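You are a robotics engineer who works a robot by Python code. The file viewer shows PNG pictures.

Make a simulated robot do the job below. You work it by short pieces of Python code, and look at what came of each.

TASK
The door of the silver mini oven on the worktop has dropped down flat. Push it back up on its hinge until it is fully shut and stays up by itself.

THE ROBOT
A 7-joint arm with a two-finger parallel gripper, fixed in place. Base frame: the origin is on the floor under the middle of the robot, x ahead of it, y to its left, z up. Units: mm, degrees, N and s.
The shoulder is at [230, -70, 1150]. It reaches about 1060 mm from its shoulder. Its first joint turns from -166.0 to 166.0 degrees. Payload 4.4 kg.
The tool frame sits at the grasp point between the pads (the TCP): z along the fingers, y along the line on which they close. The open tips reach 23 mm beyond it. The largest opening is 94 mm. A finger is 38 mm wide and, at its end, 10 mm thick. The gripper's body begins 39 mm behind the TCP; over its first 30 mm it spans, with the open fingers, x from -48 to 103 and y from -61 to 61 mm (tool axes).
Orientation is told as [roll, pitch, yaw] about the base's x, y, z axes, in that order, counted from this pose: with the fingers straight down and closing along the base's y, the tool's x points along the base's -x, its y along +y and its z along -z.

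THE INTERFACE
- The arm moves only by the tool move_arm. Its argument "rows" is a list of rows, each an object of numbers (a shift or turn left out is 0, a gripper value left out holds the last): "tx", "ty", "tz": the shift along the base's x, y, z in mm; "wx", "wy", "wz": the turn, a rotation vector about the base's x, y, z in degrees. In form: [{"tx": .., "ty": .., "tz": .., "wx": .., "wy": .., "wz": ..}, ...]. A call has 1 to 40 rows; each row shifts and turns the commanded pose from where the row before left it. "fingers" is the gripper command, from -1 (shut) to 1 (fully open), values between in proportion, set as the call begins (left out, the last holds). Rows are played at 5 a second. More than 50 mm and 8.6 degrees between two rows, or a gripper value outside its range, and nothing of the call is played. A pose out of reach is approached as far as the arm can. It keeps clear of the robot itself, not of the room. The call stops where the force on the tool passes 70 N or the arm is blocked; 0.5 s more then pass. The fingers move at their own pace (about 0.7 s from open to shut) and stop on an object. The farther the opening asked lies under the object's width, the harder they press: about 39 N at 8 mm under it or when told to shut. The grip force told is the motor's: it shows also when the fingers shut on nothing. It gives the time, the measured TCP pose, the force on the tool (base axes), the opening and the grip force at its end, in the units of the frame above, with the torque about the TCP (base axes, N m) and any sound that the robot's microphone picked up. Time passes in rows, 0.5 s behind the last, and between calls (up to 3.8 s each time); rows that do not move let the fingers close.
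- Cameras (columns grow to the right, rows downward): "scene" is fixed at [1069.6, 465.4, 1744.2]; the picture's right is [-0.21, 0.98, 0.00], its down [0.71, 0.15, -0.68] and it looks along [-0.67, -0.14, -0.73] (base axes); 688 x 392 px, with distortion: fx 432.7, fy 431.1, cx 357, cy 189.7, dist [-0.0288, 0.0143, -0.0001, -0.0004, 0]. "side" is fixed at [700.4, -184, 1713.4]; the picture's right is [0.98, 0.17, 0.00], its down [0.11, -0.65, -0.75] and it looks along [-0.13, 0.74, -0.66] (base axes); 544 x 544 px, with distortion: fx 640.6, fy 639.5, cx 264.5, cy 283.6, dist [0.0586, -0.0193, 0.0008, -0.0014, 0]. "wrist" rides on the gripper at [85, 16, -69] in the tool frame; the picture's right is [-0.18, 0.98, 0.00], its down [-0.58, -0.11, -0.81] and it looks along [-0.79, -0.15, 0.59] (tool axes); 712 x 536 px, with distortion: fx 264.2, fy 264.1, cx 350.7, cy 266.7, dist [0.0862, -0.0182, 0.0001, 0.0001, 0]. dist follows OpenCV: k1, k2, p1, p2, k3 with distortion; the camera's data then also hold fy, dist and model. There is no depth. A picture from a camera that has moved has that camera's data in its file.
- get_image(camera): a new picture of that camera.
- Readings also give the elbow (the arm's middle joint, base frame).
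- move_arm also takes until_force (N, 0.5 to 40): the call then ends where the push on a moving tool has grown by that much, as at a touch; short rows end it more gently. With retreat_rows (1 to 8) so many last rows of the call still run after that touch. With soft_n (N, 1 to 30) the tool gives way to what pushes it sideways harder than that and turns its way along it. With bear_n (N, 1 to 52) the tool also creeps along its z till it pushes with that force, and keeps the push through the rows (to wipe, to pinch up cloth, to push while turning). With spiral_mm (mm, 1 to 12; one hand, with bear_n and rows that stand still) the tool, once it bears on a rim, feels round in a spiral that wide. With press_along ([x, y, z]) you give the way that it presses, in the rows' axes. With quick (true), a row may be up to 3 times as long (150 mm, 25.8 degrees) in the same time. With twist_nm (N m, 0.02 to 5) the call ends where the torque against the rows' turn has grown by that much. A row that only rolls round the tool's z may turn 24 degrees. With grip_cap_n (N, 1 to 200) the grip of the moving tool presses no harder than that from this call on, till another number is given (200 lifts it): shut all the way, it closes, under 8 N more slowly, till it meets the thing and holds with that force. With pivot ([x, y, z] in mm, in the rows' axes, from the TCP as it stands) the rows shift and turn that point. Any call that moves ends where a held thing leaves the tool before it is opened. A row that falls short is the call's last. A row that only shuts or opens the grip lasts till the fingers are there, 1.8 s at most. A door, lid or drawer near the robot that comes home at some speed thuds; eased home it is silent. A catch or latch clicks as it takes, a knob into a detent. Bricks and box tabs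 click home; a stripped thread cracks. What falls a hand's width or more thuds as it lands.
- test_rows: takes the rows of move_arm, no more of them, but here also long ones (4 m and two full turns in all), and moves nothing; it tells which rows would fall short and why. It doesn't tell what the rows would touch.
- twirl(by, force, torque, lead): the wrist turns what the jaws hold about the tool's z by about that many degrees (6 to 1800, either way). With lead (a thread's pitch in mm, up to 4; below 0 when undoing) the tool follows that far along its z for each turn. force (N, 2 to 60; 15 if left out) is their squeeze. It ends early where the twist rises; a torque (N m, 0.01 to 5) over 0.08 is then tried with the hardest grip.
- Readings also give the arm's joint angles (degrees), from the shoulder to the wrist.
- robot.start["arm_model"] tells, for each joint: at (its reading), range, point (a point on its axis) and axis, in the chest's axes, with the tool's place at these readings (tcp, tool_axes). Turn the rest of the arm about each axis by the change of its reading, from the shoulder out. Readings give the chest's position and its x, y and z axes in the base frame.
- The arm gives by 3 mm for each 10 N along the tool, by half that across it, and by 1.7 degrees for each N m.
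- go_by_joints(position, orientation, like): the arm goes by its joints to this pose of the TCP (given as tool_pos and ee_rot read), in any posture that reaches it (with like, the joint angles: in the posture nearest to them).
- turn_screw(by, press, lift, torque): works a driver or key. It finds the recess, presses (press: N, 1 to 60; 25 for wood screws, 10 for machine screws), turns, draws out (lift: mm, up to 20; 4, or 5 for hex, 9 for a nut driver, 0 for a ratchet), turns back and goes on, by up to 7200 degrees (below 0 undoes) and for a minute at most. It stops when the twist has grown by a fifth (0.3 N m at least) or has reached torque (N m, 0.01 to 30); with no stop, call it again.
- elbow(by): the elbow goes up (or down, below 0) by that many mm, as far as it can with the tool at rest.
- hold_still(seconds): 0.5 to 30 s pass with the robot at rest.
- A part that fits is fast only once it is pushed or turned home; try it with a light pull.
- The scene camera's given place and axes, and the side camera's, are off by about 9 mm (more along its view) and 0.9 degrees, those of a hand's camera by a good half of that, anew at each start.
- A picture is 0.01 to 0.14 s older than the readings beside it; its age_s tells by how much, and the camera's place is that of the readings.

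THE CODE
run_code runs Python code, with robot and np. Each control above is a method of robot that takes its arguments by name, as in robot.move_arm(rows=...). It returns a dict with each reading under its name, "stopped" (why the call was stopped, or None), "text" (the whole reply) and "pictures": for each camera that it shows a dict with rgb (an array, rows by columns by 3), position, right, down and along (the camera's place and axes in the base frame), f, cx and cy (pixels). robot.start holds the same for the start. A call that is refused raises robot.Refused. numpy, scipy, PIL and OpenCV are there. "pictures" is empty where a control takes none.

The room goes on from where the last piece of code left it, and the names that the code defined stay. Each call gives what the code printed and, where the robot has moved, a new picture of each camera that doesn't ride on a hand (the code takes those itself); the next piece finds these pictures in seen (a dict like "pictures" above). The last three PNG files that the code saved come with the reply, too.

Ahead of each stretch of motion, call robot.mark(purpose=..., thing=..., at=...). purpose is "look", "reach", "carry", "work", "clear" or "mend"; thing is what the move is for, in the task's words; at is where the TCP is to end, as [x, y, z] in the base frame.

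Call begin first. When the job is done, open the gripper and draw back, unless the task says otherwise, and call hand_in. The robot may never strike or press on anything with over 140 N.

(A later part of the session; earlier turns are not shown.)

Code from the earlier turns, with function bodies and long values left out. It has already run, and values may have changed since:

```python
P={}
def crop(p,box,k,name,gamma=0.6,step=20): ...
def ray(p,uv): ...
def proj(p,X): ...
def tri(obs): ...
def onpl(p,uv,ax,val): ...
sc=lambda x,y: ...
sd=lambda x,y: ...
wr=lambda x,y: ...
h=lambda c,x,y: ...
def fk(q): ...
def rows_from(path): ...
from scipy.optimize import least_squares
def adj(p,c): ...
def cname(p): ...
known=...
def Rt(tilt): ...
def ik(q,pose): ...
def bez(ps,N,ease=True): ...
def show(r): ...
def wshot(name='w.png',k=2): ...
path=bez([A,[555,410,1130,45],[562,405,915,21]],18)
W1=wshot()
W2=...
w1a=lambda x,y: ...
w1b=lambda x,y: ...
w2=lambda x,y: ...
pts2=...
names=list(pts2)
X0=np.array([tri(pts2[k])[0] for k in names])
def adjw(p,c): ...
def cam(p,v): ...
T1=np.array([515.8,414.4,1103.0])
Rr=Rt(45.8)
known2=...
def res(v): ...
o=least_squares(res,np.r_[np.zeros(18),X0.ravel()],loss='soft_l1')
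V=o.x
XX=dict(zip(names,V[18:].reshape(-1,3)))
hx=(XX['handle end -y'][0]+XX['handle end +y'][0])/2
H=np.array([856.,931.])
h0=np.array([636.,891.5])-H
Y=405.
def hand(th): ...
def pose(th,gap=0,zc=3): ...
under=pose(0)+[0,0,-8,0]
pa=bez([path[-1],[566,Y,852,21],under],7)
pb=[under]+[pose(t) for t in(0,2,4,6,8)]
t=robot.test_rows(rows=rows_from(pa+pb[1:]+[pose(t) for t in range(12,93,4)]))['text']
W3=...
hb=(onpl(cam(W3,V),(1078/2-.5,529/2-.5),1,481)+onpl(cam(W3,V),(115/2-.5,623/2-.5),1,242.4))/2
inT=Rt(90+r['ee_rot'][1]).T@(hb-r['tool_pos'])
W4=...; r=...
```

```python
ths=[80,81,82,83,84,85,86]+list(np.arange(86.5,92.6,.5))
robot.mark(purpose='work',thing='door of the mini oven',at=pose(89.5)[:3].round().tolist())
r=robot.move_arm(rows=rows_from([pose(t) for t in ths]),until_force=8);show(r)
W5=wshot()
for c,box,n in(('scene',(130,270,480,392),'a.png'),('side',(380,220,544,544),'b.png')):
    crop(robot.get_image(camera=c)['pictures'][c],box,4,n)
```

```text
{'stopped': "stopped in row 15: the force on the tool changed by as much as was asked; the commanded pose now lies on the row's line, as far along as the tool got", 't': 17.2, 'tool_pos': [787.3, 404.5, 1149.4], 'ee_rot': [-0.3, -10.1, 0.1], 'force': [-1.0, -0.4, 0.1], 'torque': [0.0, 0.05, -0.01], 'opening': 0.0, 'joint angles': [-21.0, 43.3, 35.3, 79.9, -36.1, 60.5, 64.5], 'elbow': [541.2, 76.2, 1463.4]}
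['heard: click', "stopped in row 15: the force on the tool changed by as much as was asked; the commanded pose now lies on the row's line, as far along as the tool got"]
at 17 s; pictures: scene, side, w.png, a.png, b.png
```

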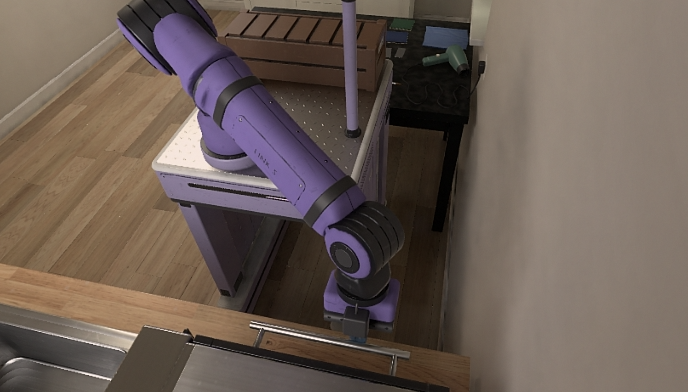

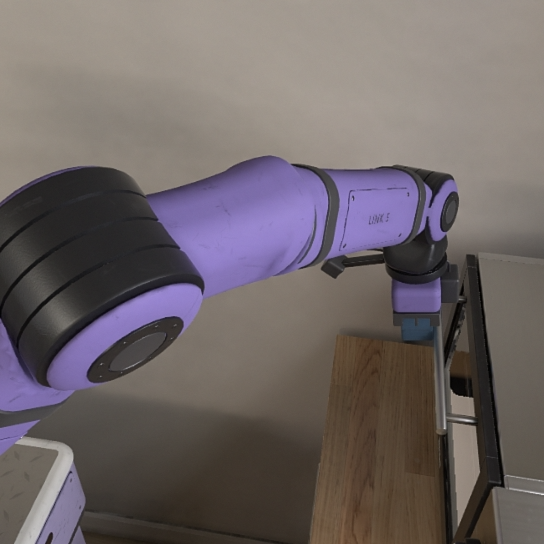

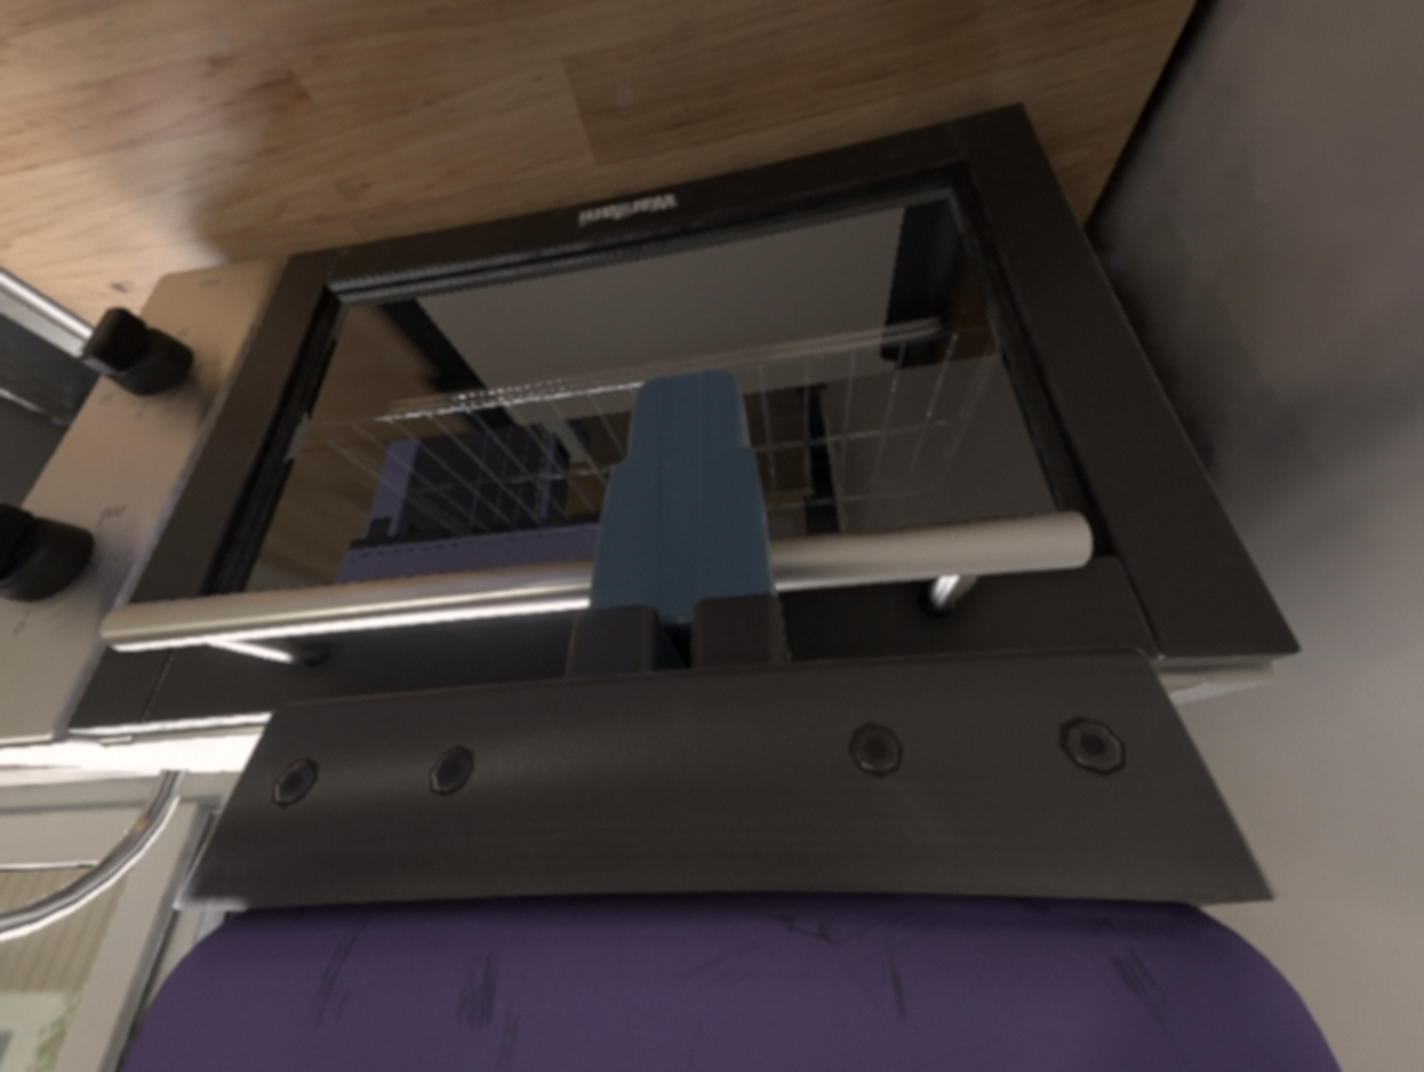

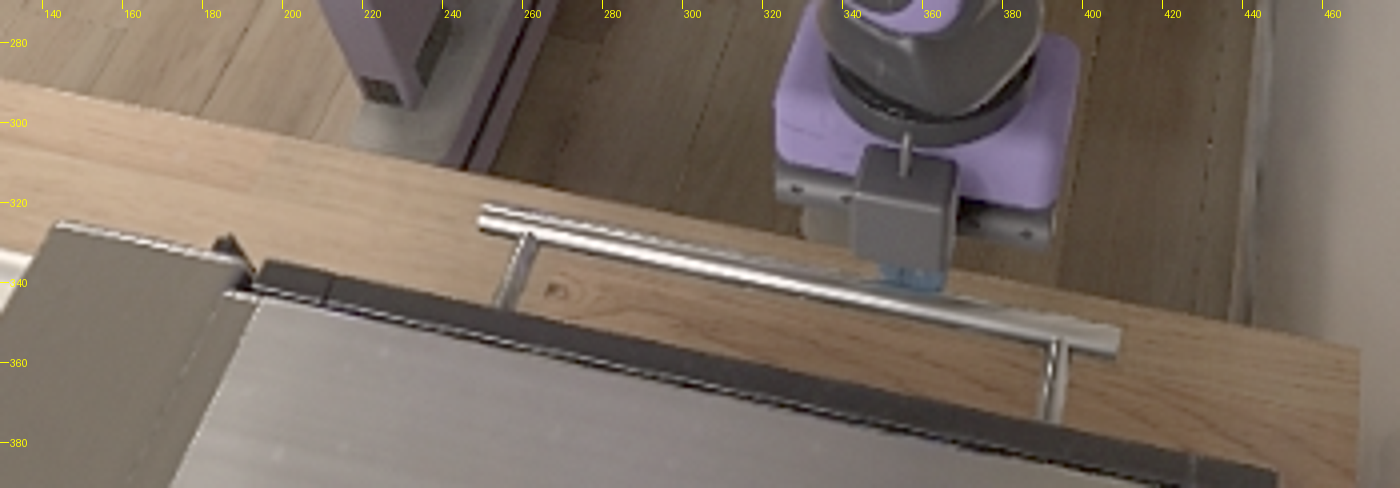

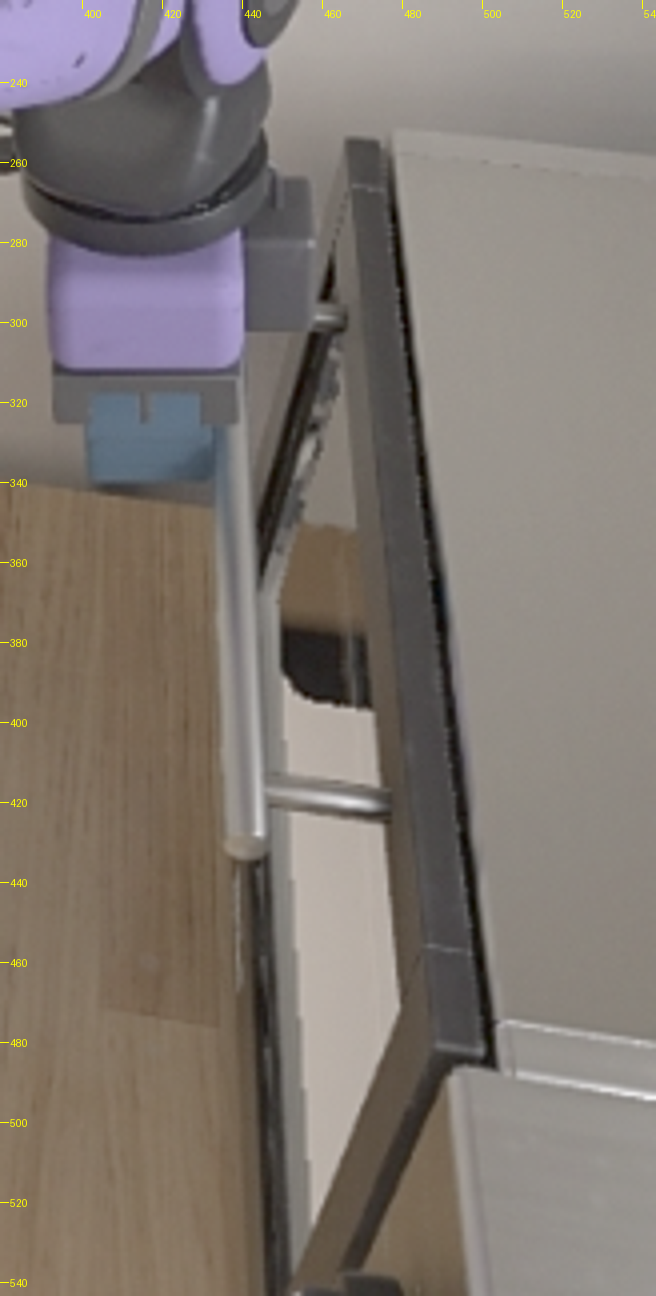

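```python
R5=r
sc2=lambda x,y:(cam(P['scene'],V),(130+x/4-.5,270+y/4-.5))
sd2=lambda x,y:(cam(P['side'],V),(380+x/4-.5,220+y/4-.5))
ww=lambda W,x,y:(cam(W,V),(x/2-.5,y/2-.5))
print('top outer +y',tri([sc2(1277,472),sd2(346,139),ww(W5,1299,651)]))
print('top outer -y',tri([sc2(265,259),sd2(435,1043),ww(W5,68,729)]))
print('top inner -y',tri([sc2(253,284),sd2(484,1049)]))
print('oven top seam',tri([sc2(262,299),sd2(498,1022)]))
print('panel top +y',tri([sc2(240,257),sd2(452,1070)]))
print('bottom outer +y',onpl(*ww(W5,1021,102),1,536.3),onpl(*ww(W4,1012,132),1,536.3),'top',onpl(*ww(W5,1299,651),1,536.3))
print('bottom outer -y',onpl(*ww(W5,290,256),1,180.6),onpl(*ww(W4,301,279),1,180.6),'top',onpl(*ww(W5,68,729),1,180.6))
# -y side of door in side view vs the panel's edge
print('door edge',onpl(*sd2(435,1043),1,180.6),onpl(*sd2(300,1278),1,180.6))
print('panel edge',onpl(*sd2(452,1070),1,172.5),onpl(*sd2(338,1270),1,172.5))
print('door +y edge',onpl(*sd2(346,139),1,536.3))
acc=np.mean([robot.get_image(camera='side')['pictures']['side']['rgb'].astype(float) for _ in range(3)],0)
crop({'rgb':acc},(440,450,530,544),12,'a.png',step=10)
crop(W5,(0,110,200,400),4,'b.png')
crop(P['side'],(440,450,530,544),12,'c.png',step=10)
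```

```text
top outer +y (array([ 849.8,  535.8, 1163.3]), [0.9, 1.6, 2.5])
top outer -y (array([ 850.4,  179.8, 1164.2]), [0.8, 0.7, 1.3])
top inner -y (array([ 861.4,  180.6, 1165.1]), [0.7, 0.7])
oven top seam (array([ 865.6,  187.3, 1166.6]), [0.1, 0.1])
panel top +y (array([ 853.4,  172.3, 1166.5]), [0.3, 0.3])
bottom outer +y [846.3 536.3 930.9] [846.5 536.3 930.8] top [ 847.   536.3 1164.9]
bottom outer -y [847.7 180.6 931. ] [847.8 180.6 930.8] top [ 848.3  180.6 1164.4]
door edge [ 851.1  180.6 1163.8] [ 841.6  180.6 1046.3]
panel edge [ 853.8  172.5 1166. ] [ 846.8  172.5 1068.1]
door +y edge [ 850.8  536.3 1161.1]
at 17 s; pictures: a.png, b.png, c.png
```

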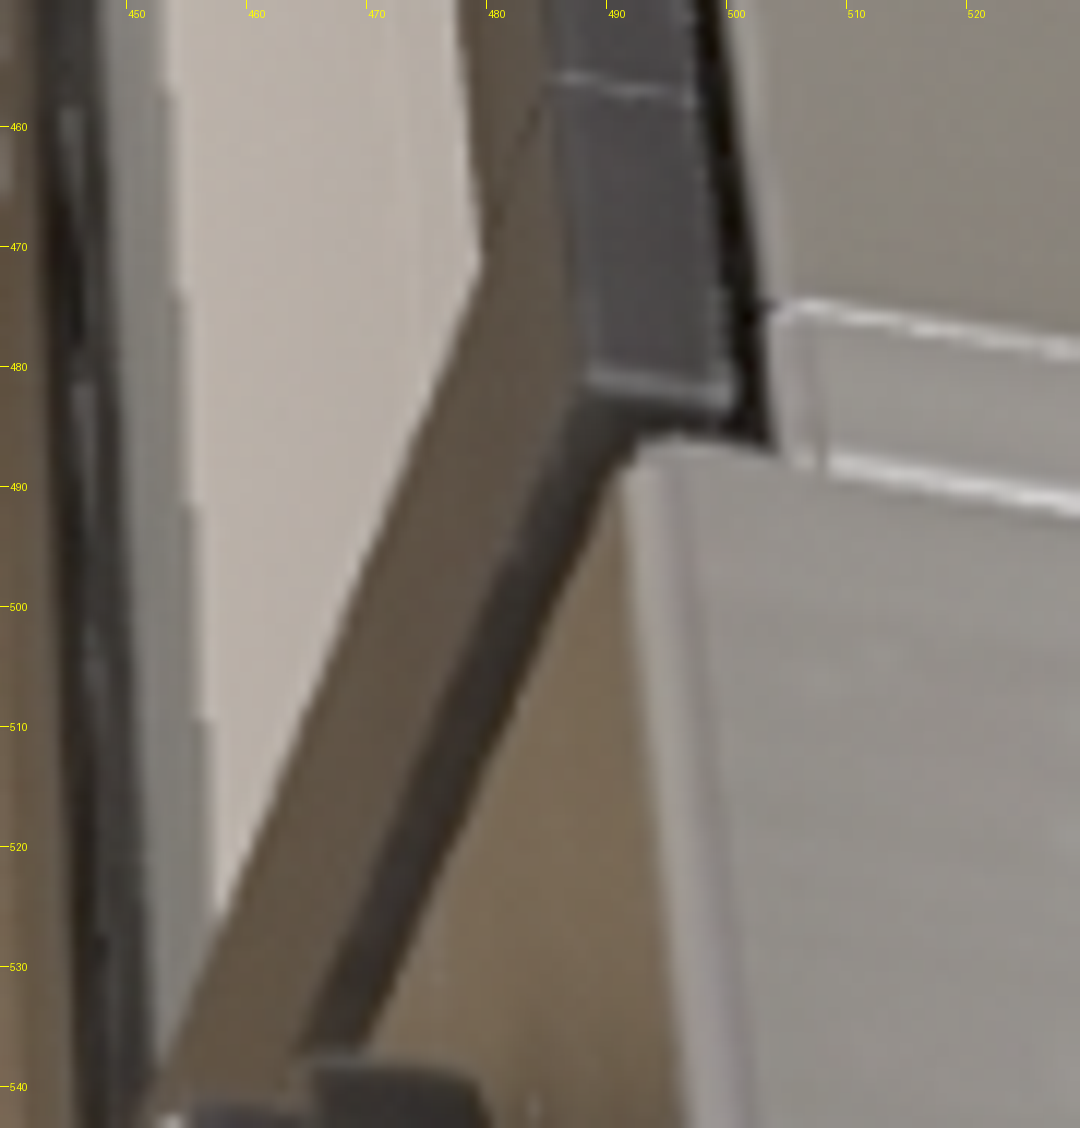

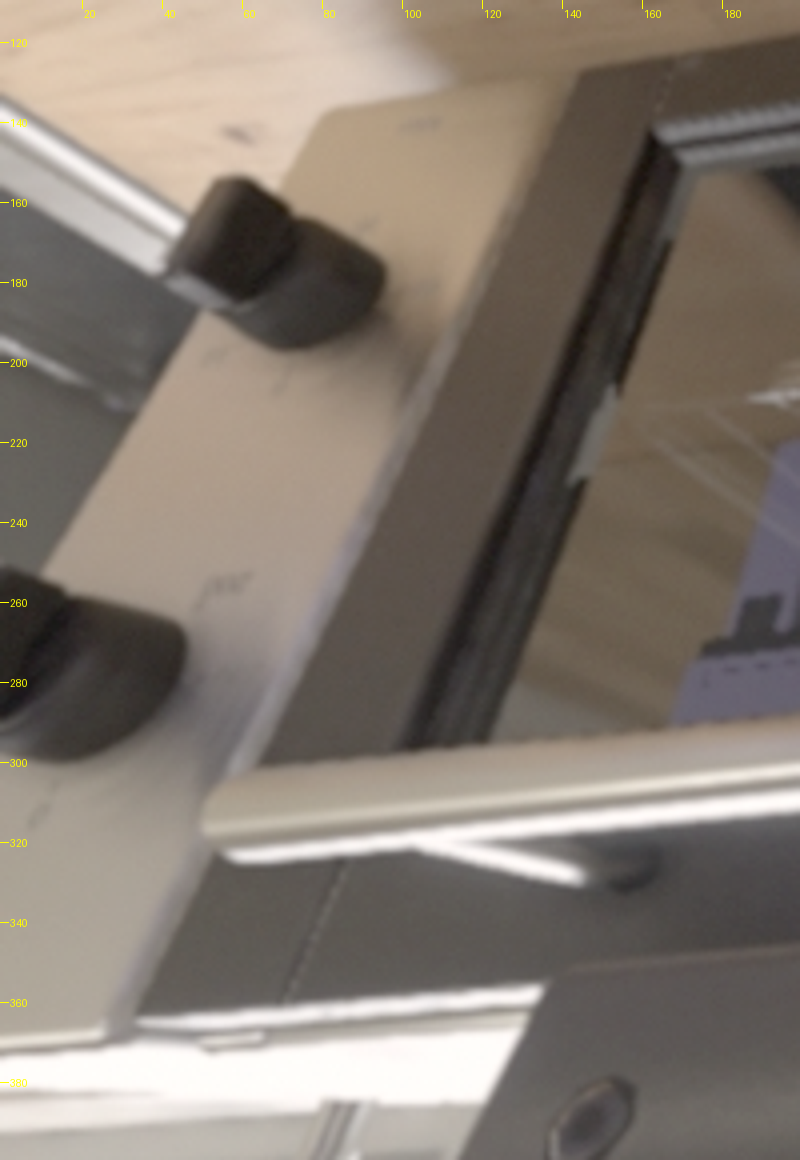

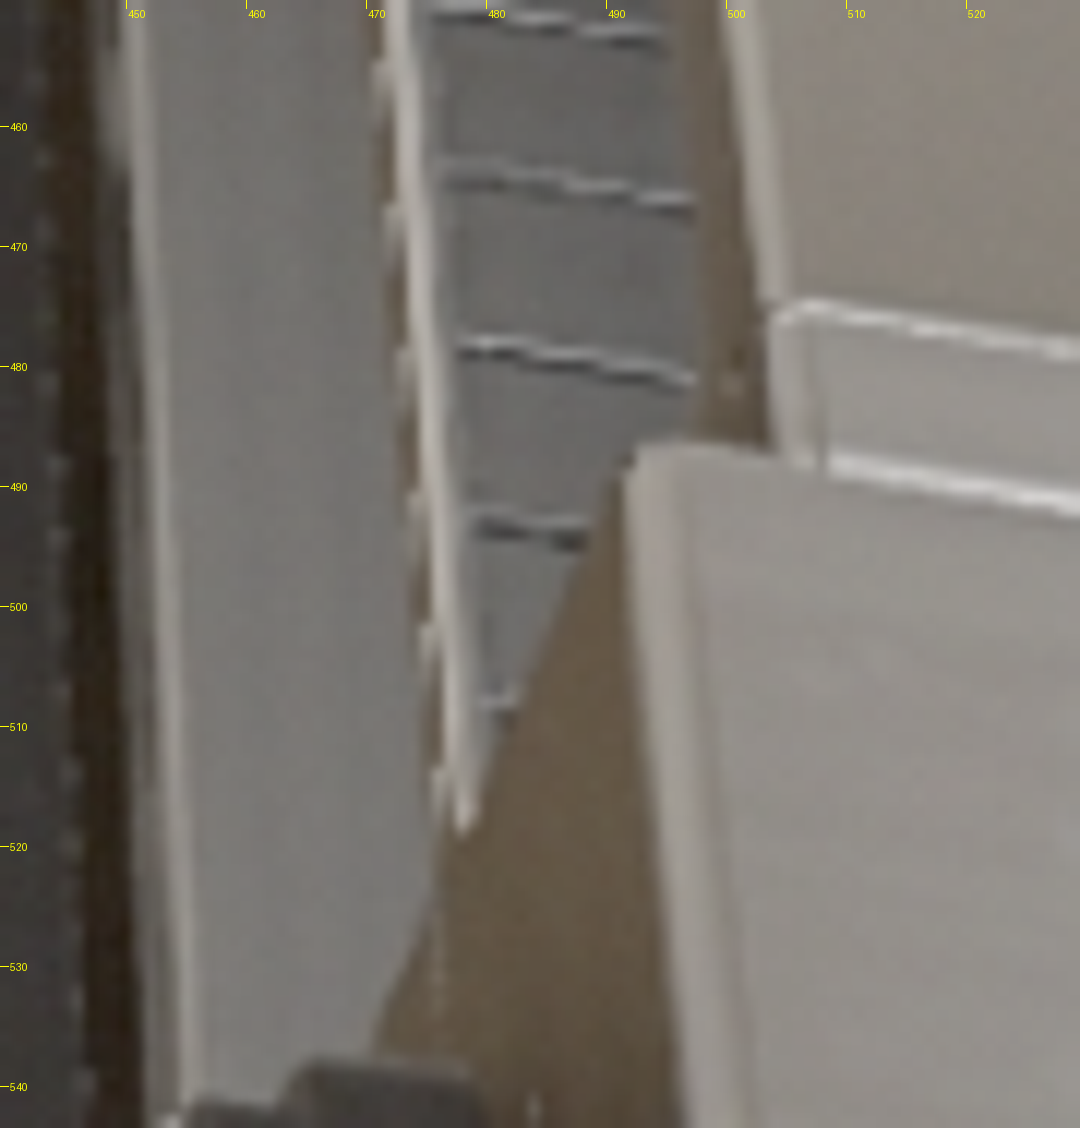

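```python
c0=np.array([*R5['tool_pos'],80.]);c1=c0+[-125,0,70,0]
robot.mark(purpose='clear',thing='door of the mini oven',at=c1[:3].round().tolist())
r=robot.move_arm(rows=rows_from(bez([c0,c0+[-65,0,5,0],c1],7)),fingers=1);show(r)
W6=wshot()
for c,box,n in(('scene',(130,270,480,392),'a.png'),('side',(380,220,544,544),'b.png')):
    crop(robot.get_image(camera=c)['pictures'][c],box,4,n)
```

```text
{'stopped': None, 't': 19.1, 'tool_pos': [663.6, 404.9, 1217.8], 'ee_rot': [-0.1, -10.0, 0.0], 'force': [0.4, -0.1, -0.2], 'torque': [-0.01, 0.02, -0.03], 'opening': 93.9, 'joint angles': [-22.1, 30.1, 39.3, 92.9, -31.2, 60.9, 71.5], 'elbow': [462.5, 55.8, 1538.2]}
[]
at 19 s; pictures: scene, side, w.png, a.png, b.png
```

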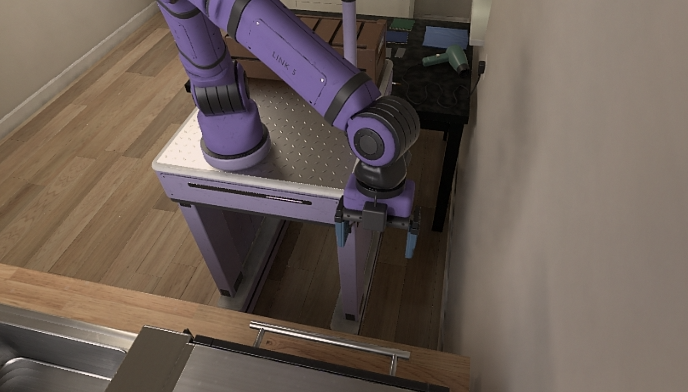

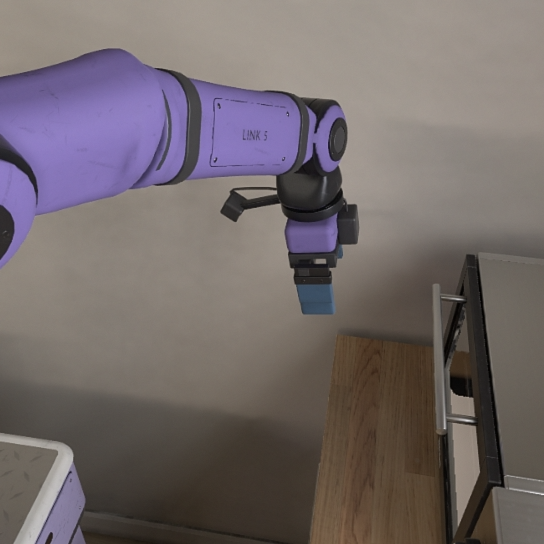

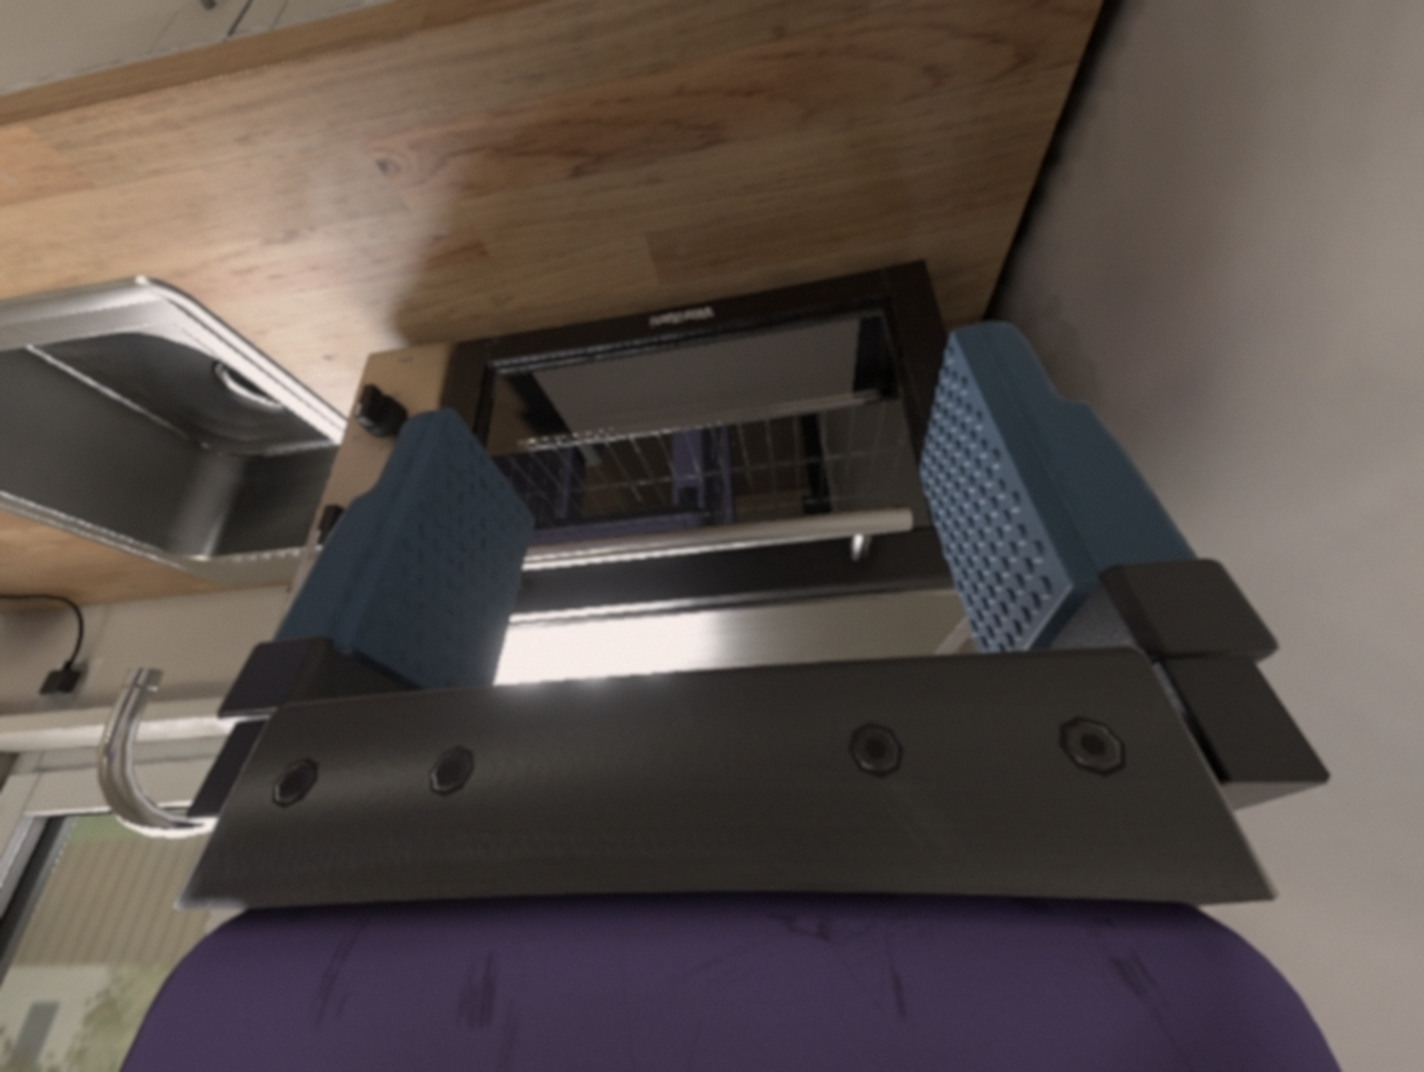

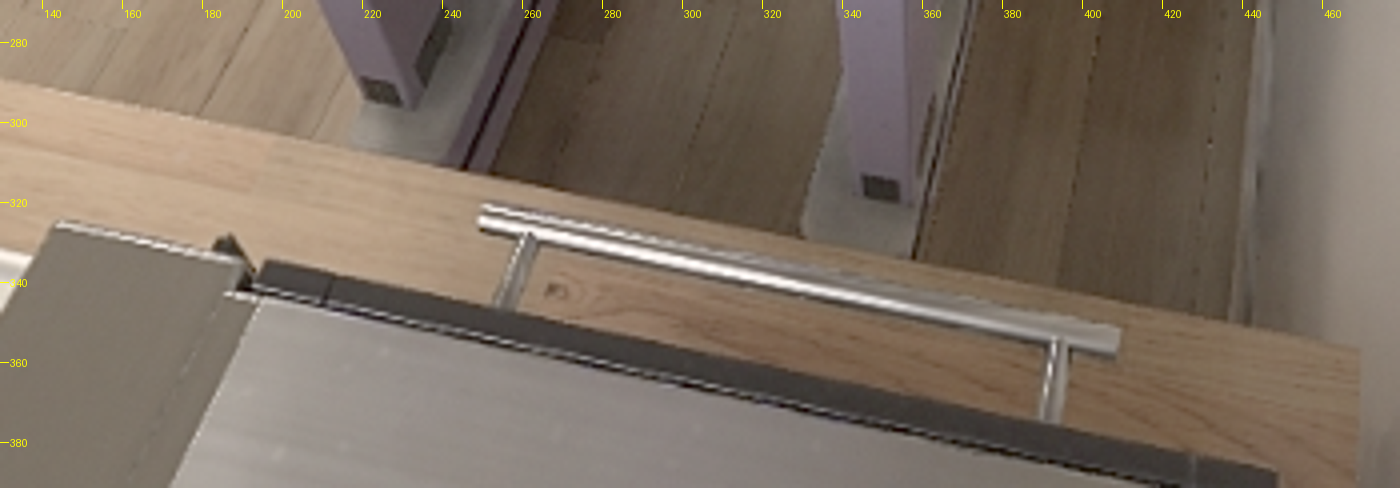

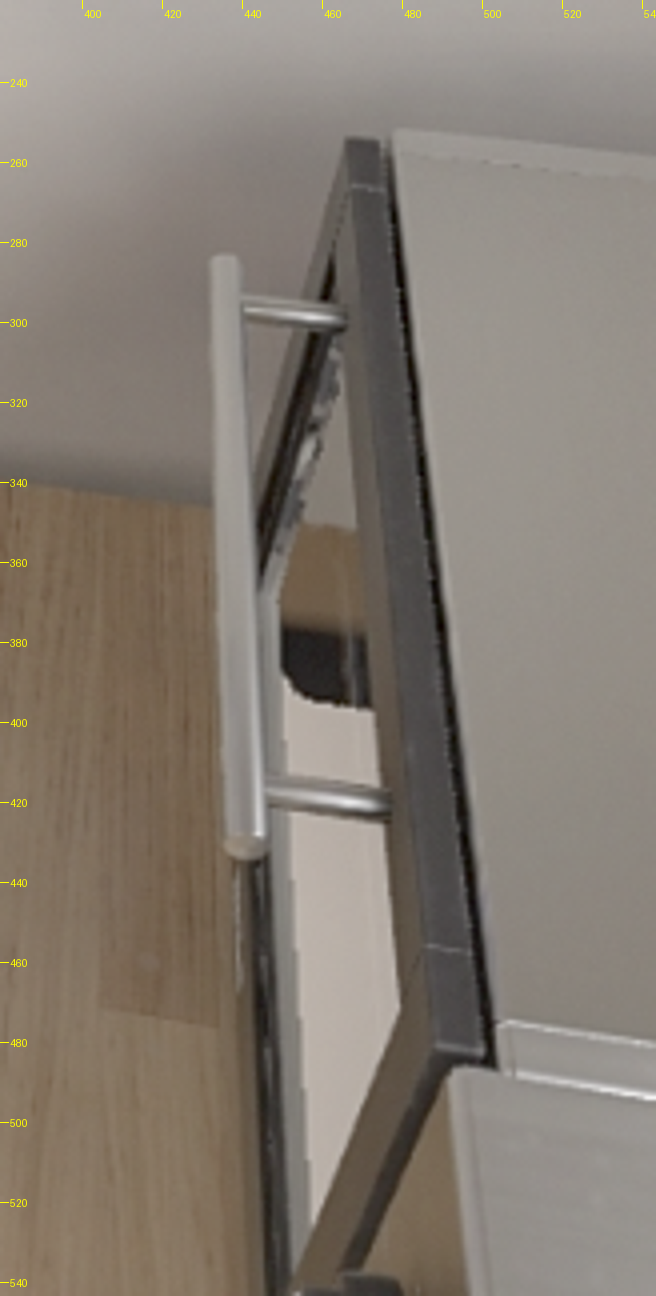

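Request:
hand_in()

```text
Handed in.
```

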